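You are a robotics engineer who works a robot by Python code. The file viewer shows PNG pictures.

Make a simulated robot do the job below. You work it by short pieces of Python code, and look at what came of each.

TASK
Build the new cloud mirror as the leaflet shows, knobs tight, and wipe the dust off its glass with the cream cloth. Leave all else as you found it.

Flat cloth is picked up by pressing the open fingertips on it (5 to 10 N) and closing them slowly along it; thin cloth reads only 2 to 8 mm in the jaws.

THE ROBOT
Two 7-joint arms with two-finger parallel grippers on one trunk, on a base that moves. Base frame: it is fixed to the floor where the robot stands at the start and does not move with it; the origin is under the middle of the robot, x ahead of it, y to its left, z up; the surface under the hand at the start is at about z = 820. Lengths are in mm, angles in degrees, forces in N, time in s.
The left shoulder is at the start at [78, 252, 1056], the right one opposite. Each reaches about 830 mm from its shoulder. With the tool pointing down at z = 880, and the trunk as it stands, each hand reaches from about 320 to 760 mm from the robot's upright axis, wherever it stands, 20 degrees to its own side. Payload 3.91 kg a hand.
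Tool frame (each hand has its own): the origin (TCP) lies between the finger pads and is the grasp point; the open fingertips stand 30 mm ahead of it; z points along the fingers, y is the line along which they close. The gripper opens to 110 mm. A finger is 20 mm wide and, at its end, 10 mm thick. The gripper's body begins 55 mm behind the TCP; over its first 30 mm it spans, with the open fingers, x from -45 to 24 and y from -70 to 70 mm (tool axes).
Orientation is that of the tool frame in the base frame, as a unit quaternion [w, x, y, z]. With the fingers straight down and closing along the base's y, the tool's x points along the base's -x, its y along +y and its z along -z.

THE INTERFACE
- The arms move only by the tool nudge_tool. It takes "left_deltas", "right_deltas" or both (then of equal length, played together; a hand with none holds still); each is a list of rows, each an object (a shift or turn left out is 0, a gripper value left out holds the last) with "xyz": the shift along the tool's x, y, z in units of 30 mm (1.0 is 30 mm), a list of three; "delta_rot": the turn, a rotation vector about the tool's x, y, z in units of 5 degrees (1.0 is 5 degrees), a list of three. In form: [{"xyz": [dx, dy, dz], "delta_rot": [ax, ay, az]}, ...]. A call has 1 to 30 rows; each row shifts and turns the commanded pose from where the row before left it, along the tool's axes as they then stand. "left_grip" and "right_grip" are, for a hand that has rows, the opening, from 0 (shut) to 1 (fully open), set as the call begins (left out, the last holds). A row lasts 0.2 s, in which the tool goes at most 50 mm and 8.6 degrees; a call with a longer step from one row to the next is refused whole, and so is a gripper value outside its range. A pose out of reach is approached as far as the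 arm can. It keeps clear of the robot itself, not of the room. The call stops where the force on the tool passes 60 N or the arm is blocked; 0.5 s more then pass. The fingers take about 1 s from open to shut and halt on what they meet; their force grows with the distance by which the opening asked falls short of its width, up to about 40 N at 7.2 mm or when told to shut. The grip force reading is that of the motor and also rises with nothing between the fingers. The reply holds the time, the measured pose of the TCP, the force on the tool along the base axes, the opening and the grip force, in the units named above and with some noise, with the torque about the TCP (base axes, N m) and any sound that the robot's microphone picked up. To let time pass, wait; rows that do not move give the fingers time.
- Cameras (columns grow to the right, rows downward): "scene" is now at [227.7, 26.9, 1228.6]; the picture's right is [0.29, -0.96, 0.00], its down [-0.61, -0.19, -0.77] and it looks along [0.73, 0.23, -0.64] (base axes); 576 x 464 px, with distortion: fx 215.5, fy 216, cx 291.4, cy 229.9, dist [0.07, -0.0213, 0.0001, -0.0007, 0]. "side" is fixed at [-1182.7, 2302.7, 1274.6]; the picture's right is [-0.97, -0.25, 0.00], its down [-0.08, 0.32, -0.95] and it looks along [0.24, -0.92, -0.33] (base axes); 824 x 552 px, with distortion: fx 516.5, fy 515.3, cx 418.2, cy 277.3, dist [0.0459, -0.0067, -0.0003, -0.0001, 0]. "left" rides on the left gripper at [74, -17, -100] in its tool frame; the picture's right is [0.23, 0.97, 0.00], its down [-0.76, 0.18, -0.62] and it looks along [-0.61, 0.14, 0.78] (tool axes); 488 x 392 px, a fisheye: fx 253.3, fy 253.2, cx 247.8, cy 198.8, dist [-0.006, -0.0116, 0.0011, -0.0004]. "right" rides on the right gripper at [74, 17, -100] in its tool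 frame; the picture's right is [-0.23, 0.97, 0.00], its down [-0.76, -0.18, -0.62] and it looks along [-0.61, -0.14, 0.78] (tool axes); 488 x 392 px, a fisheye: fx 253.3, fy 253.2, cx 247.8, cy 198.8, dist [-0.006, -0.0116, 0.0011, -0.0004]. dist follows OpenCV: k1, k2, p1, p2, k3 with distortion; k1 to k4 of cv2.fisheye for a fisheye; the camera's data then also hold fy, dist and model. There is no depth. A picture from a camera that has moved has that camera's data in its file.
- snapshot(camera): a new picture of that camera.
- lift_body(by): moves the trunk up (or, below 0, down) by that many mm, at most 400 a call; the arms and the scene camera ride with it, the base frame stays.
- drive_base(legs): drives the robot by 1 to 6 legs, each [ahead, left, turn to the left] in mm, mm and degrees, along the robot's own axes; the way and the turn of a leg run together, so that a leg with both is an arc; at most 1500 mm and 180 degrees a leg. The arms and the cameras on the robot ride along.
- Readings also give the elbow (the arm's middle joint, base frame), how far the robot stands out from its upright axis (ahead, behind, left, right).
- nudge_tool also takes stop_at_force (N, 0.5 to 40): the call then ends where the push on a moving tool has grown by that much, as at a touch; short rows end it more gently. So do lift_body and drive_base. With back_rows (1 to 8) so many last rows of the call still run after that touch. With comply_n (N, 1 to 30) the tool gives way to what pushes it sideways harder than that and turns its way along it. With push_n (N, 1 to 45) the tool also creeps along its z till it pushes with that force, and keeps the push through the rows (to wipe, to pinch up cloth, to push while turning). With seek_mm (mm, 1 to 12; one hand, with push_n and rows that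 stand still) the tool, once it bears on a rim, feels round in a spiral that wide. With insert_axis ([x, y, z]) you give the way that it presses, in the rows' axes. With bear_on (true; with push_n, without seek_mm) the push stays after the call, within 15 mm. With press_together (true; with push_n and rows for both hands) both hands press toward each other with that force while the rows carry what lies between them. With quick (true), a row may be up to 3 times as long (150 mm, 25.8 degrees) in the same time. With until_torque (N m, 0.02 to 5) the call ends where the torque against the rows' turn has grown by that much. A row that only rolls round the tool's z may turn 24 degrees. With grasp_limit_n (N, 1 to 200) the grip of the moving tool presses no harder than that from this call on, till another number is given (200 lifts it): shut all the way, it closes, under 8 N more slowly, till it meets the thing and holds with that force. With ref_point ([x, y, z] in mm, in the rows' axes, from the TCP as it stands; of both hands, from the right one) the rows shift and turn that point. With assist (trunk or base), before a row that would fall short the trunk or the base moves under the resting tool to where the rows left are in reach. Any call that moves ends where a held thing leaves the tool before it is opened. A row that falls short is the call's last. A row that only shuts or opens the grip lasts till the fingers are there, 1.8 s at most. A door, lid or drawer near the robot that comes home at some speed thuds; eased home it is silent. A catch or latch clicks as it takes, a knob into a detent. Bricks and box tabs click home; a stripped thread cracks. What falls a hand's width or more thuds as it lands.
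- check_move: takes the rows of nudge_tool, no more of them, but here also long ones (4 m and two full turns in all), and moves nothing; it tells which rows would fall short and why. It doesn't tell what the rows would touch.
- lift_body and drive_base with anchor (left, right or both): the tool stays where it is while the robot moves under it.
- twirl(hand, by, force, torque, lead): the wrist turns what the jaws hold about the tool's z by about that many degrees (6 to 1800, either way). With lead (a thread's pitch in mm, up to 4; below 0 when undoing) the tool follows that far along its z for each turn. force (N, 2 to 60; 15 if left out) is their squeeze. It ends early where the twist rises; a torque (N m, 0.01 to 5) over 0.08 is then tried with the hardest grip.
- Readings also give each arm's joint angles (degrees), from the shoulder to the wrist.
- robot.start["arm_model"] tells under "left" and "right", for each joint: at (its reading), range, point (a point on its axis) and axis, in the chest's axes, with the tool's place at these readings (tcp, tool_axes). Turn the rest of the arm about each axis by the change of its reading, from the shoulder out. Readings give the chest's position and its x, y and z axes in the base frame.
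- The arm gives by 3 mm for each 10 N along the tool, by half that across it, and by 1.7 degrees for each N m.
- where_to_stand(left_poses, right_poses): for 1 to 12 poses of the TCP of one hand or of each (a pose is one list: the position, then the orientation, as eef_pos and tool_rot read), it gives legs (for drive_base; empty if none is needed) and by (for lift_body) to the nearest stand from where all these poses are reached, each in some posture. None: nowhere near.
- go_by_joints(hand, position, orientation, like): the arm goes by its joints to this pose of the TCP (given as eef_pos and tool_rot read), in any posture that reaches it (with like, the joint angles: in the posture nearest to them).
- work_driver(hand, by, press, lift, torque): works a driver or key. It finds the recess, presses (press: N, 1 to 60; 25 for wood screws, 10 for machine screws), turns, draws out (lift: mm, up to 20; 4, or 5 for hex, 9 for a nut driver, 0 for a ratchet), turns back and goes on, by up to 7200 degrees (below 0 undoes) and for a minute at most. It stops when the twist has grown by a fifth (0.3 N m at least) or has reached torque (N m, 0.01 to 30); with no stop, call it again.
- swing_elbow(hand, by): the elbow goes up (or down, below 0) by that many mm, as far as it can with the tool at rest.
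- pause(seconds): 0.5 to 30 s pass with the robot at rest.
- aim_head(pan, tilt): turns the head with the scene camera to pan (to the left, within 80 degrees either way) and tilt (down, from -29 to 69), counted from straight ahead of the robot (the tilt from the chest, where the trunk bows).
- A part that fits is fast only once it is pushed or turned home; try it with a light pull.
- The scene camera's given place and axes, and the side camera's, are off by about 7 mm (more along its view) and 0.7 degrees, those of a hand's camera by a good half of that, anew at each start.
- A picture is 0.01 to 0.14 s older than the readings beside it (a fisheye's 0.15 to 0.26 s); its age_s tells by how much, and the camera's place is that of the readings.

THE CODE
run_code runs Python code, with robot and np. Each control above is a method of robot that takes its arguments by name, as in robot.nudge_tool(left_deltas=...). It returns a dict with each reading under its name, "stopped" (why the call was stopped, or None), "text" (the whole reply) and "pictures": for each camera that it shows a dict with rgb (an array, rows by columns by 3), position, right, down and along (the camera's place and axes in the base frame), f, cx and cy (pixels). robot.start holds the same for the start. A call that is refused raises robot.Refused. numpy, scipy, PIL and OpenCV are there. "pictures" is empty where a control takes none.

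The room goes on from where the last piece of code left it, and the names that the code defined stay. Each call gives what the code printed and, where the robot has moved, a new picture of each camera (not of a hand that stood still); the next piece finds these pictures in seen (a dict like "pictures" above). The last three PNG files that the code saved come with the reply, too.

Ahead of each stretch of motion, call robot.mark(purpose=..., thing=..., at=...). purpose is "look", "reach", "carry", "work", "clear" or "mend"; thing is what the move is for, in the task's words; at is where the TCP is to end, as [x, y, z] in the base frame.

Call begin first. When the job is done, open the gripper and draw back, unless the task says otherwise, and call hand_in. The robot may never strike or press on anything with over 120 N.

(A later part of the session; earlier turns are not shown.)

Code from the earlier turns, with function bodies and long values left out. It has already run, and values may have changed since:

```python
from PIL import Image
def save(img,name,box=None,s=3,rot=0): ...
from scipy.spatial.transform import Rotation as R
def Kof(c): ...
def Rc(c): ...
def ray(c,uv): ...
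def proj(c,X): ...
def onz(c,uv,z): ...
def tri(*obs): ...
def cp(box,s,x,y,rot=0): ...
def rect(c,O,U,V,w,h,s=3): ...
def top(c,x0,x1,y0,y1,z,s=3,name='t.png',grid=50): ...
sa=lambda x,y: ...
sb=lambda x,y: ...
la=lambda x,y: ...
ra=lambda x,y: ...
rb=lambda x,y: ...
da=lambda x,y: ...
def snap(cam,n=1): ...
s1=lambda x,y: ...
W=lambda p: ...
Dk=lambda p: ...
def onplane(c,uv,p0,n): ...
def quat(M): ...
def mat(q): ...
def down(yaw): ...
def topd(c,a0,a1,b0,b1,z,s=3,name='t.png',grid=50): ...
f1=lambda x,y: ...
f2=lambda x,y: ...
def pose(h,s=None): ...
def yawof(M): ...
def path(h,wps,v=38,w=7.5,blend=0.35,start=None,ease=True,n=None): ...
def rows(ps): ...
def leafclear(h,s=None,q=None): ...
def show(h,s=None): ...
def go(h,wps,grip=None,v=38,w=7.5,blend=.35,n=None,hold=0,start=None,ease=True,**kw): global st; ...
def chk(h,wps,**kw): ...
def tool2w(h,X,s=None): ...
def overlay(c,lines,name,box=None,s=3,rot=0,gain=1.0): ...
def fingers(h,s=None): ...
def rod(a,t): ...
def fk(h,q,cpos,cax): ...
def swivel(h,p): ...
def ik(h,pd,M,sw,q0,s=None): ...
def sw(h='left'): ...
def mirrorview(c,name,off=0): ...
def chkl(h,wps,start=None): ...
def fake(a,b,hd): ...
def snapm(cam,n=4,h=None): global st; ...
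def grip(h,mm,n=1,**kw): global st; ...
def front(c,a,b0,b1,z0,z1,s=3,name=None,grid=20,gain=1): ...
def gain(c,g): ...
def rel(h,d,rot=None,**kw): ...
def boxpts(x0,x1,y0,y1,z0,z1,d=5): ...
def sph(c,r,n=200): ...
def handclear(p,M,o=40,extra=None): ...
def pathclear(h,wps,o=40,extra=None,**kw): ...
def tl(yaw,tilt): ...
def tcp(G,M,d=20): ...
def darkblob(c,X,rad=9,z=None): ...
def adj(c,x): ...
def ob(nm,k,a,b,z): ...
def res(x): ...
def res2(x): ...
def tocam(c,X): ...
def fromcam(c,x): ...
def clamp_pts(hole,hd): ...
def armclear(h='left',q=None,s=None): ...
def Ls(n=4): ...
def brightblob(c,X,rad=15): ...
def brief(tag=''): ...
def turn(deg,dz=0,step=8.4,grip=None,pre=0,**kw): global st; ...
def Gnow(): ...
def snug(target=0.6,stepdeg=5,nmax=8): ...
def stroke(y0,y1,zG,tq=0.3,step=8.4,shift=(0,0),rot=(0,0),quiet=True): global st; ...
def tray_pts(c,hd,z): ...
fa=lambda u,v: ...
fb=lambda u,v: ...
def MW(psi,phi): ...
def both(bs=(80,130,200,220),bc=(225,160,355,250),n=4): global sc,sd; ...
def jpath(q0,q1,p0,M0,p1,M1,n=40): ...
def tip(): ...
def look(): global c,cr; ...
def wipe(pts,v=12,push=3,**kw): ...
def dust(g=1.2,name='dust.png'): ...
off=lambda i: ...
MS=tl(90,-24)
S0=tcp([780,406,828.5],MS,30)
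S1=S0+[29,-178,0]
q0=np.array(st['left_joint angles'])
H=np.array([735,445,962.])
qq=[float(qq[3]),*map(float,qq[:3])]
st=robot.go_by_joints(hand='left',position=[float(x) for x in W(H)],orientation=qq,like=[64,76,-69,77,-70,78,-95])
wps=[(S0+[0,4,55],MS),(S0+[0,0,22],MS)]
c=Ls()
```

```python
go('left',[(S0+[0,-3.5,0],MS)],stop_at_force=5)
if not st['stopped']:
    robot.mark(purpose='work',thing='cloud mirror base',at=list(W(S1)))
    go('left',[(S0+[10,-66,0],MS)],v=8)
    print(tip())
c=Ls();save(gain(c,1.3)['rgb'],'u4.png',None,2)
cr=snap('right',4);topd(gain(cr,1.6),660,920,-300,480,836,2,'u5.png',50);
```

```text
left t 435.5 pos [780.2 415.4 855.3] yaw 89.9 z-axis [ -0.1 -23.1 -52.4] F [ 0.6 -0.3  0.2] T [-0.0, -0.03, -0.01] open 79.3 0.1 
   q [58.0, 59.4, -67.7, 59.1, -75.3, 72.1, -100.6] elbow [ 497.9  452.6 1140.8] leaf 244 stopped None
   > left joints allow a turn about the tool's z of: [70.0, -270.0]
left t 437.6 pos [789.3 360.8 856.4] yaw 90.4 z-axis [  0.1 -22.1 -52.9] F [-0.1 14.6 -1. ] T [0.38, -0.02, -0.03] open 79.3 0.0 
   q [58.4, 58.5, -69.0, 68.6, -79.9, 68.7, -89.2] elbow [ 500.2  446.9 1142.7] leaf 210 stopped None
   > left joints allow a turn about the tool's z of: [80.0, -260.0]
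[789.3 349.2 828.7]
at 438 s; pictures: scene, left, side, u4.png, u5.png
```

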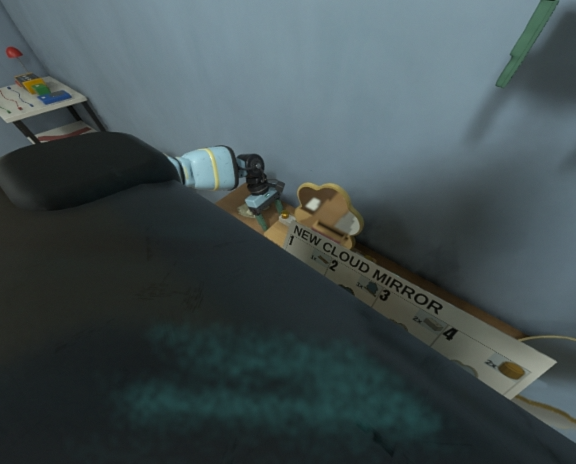

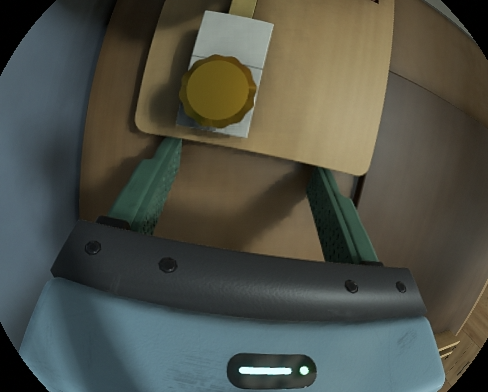

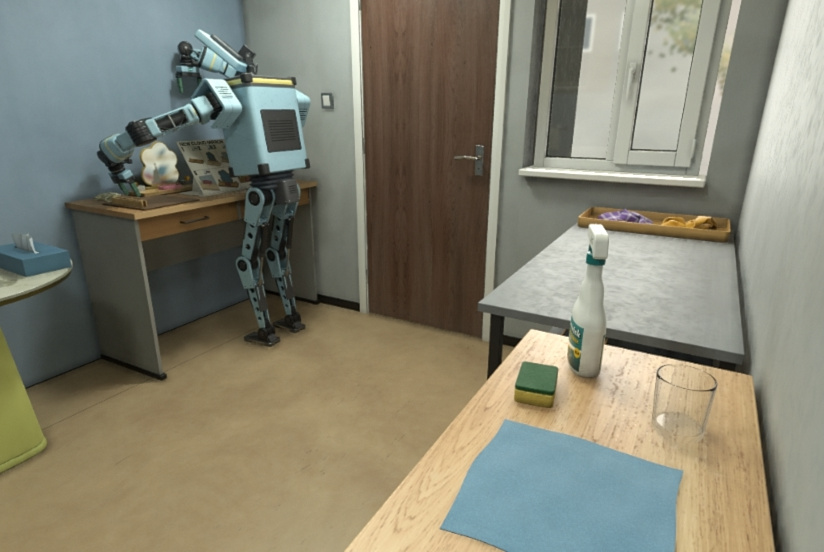

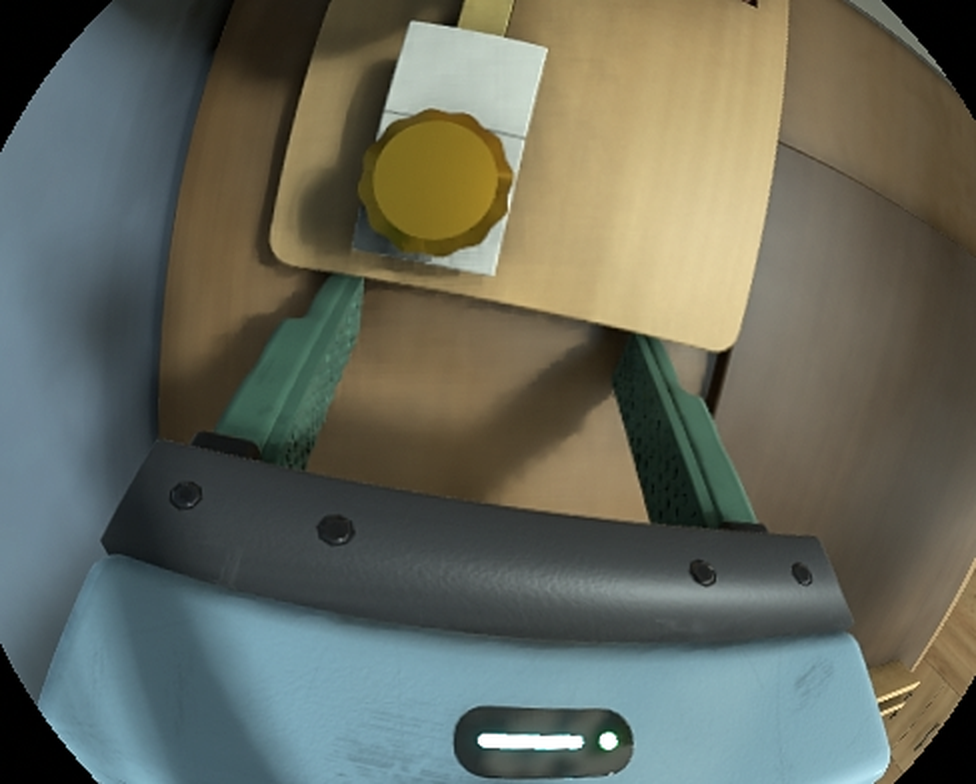

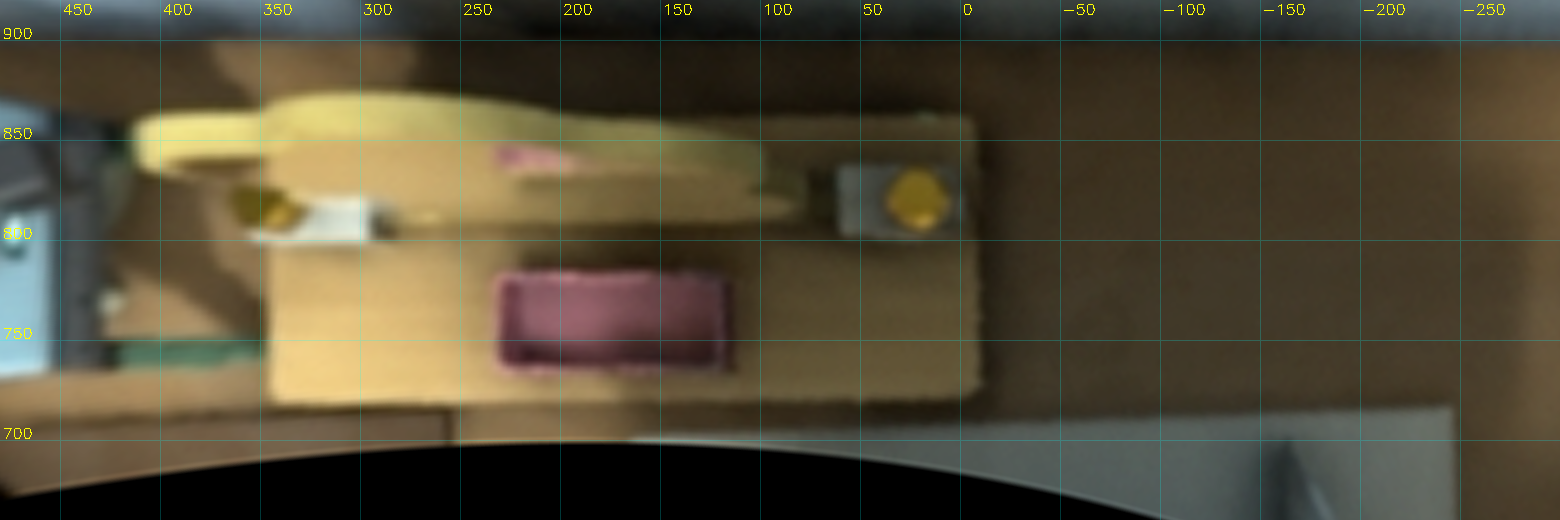

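```python
p,M=pose('left')
robot.mark(purpose='work',thing='cloud mirror base',at=list(W(p+[3,-120,0])))
rel('left',[3,-120,0],rot=[0,0,.5],v=12)
print(tip())
cr=snap('right',4);topd(gain(cr,1.6),660,920,-300,480,836,2,'u6.png',50)
p,M=pose('left')
wps=[(p+[0,22,14],M),(p+[-25,75,90],M),([700,420,1010],M)]
chkl('left',wps)
c=Ls();save(gain(c,1.3)['rgb'],'u7.png',None,2)
```

```text
left t 440.5 pos [793.  240.2 858.6] yaw 90.7 z-axis [  0.3 -22.1 -52.9] F [-0.2 14.7  0.2] T [0.38, 0.01, 0.05] open 79.3 0.1 
   q [60.2, 53.1, -73.4, 82.0, -88.0, 63.6, -68.7] elbow [ 521.8  425.6 1130.3] leaf 123 stopped None
   > left joints allow a turn about the tool's z of: [100.0, -240.0]
[793.2 228.6 830.9]
every row is in reach
at 440 s; pictures: scene, left, side, u6.png, u7.png
```

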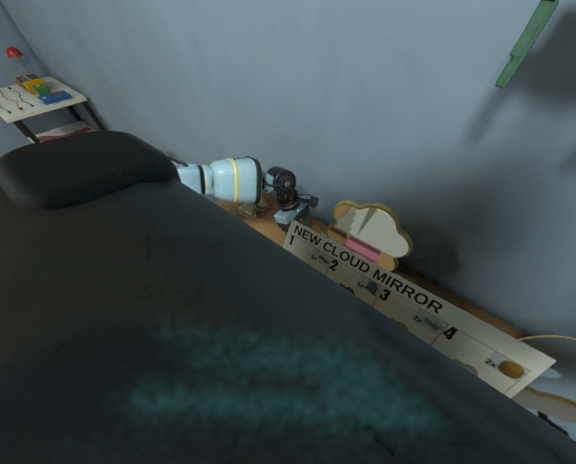

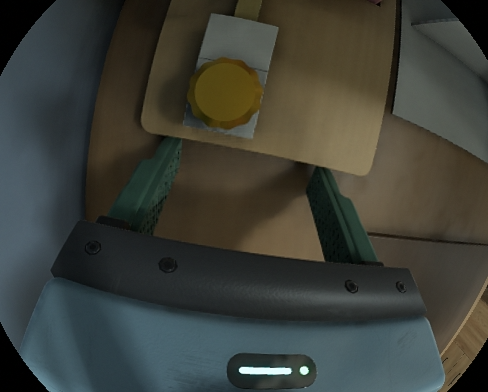

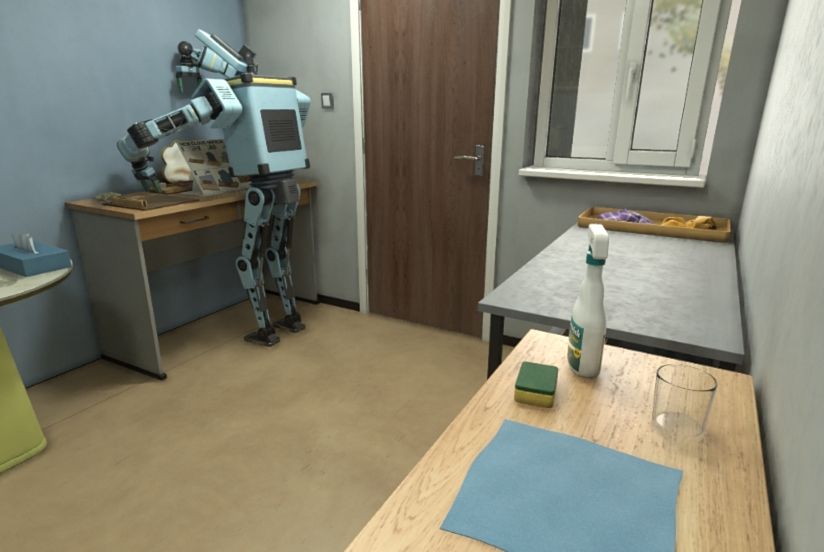

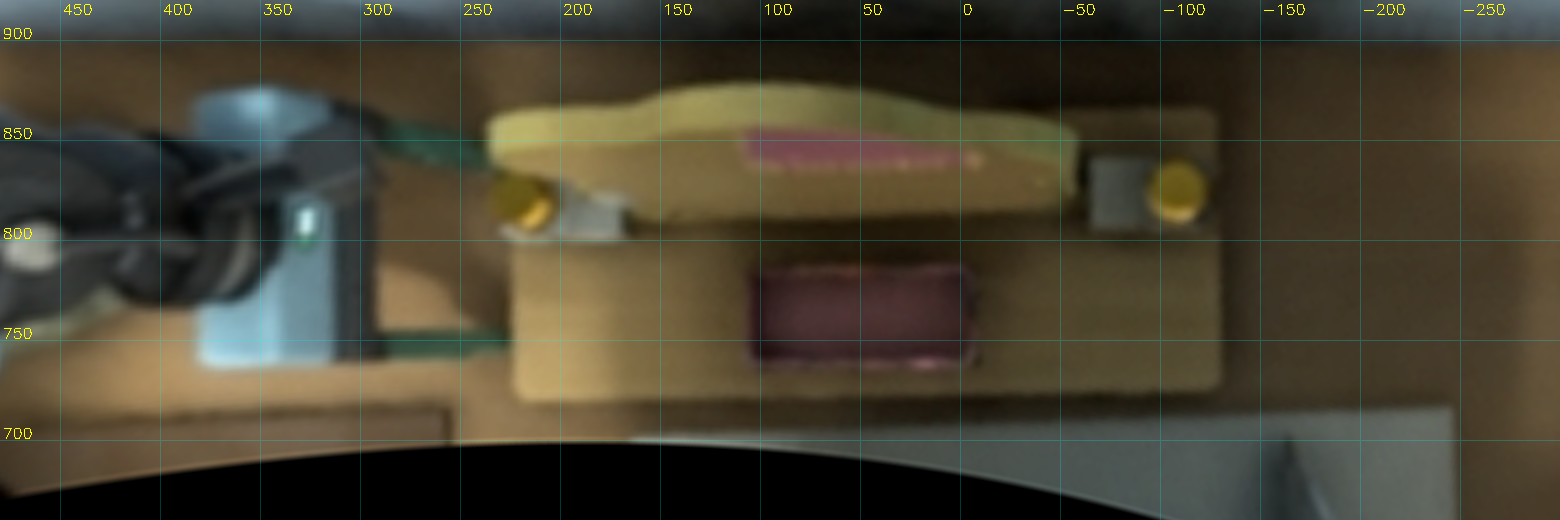

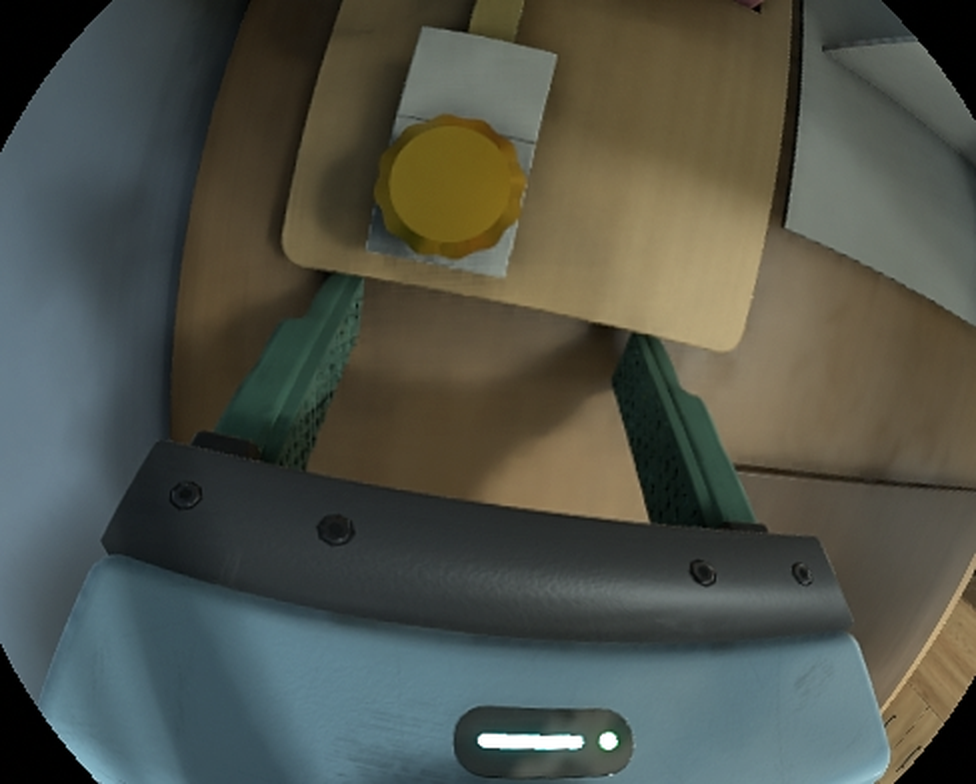

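```python
wps=[(p+[0,22,14],M),(p+[-20,70,75],M),([745,365,985],M)]
robot.mark(purpose='clear',thing='cloud mirror',at=list(W(wps[-1][0])))
go('left',wps,grip=110)
c=Ls();save(gain(c,1.4)['rgb'],'v1.png',None,2)
cr=snap('right',4);save(gain(cr,1.7)['rgb'],'v2.png',(150,0,488,130),5)
sd=snap('side',4);sc=snap('scene',4)
A=np.array(Image.fromarray(sd['rgb']).crop((90,125,250,215)).resize((960,540),Image.LANCZOS));B=np.array(Image.fromarray(gain(sc,1.5)['rgb']).crop((215,170,428,290)).resize((960,540),Image.LANCZOS))
Image.fromarray(np.hstack([A,B])).save('v3.png')
```

```text
left t 442.0 pos [744.3 357.8 983.4] yaw 90.6 z-axis [  0.7 -23.2 -52.4] F [1.1 1.  0. ] T [-0.02, -0.01, 0.02] open 109.6 0.0 
   q [63.7, 74.5, -65.8, 91.9, -75.5, 75.3, -77.7] elbow [ 444.   493.9 1204.9] leaf 195 stopped None
   > left joints allow a turn about the tool's z of: [90.0, -250.0]
at 442 s; pictures: scene, left, side, v1.png, v2.png, v3.png
```

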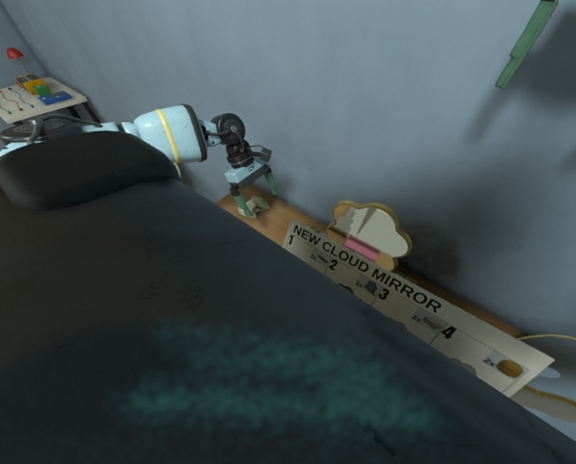

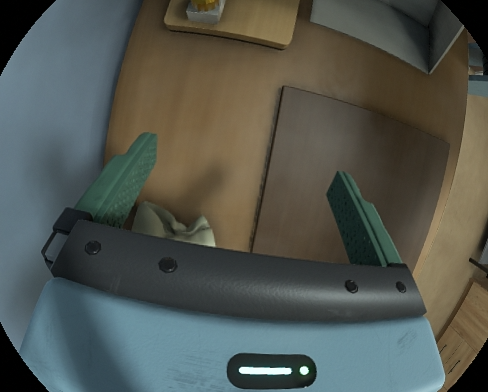

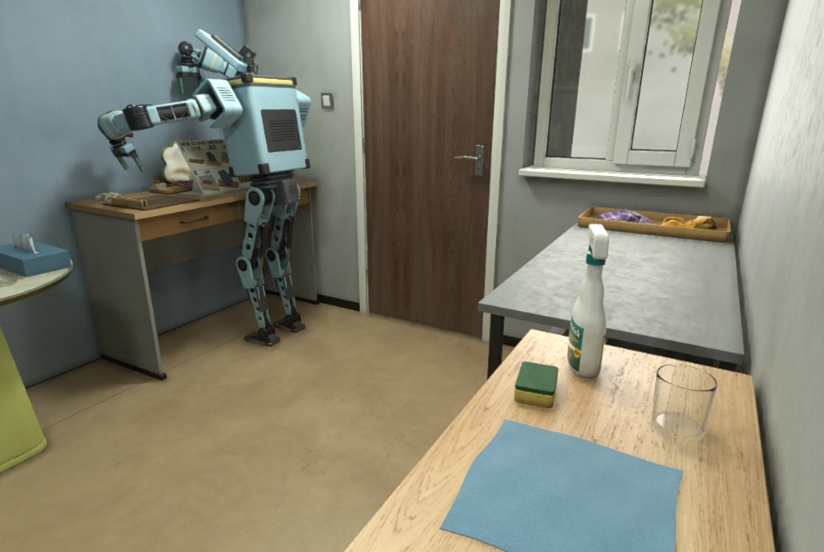

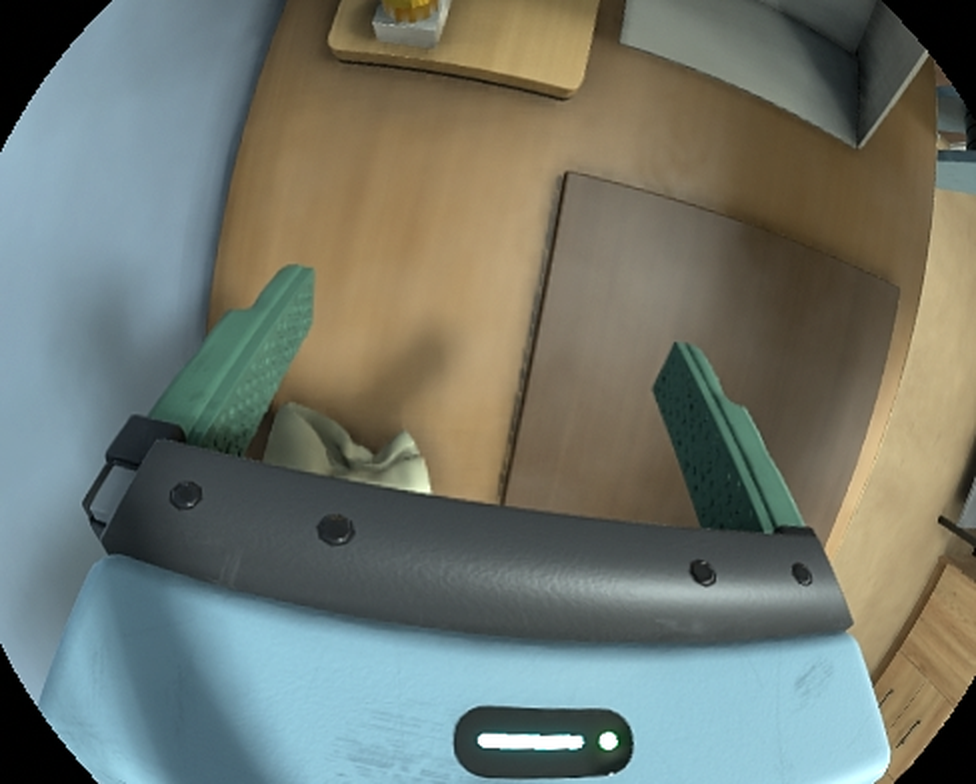

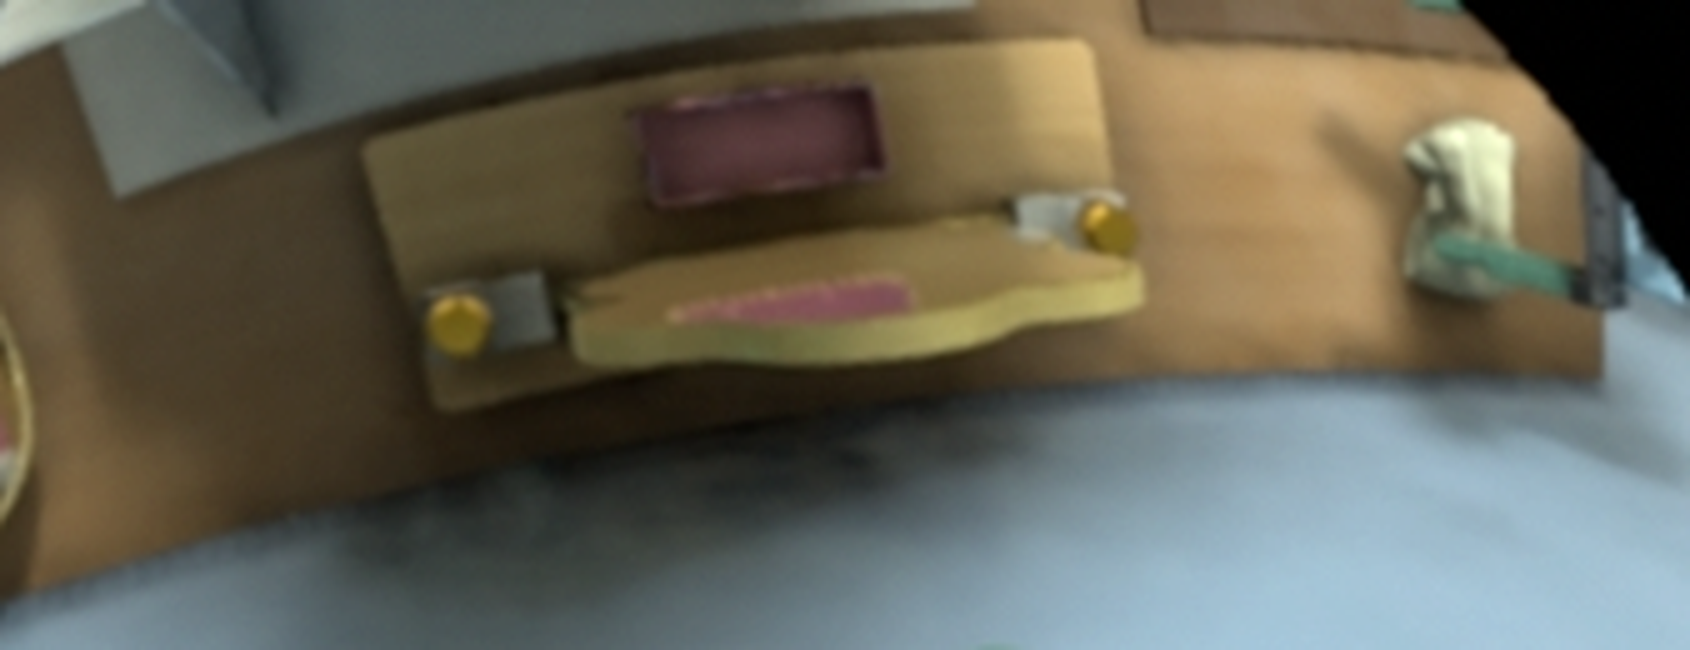

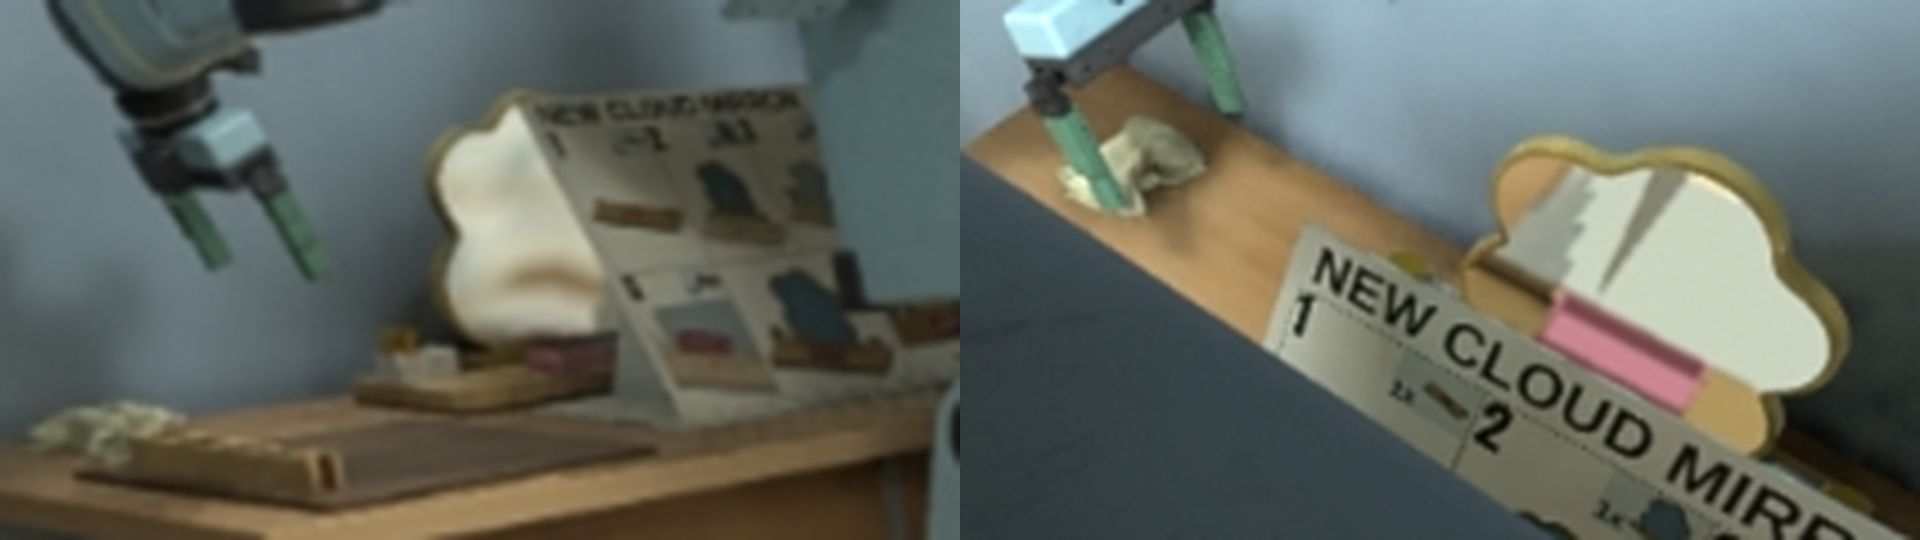

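Request:
hand_in()

```text
Handed in.
```

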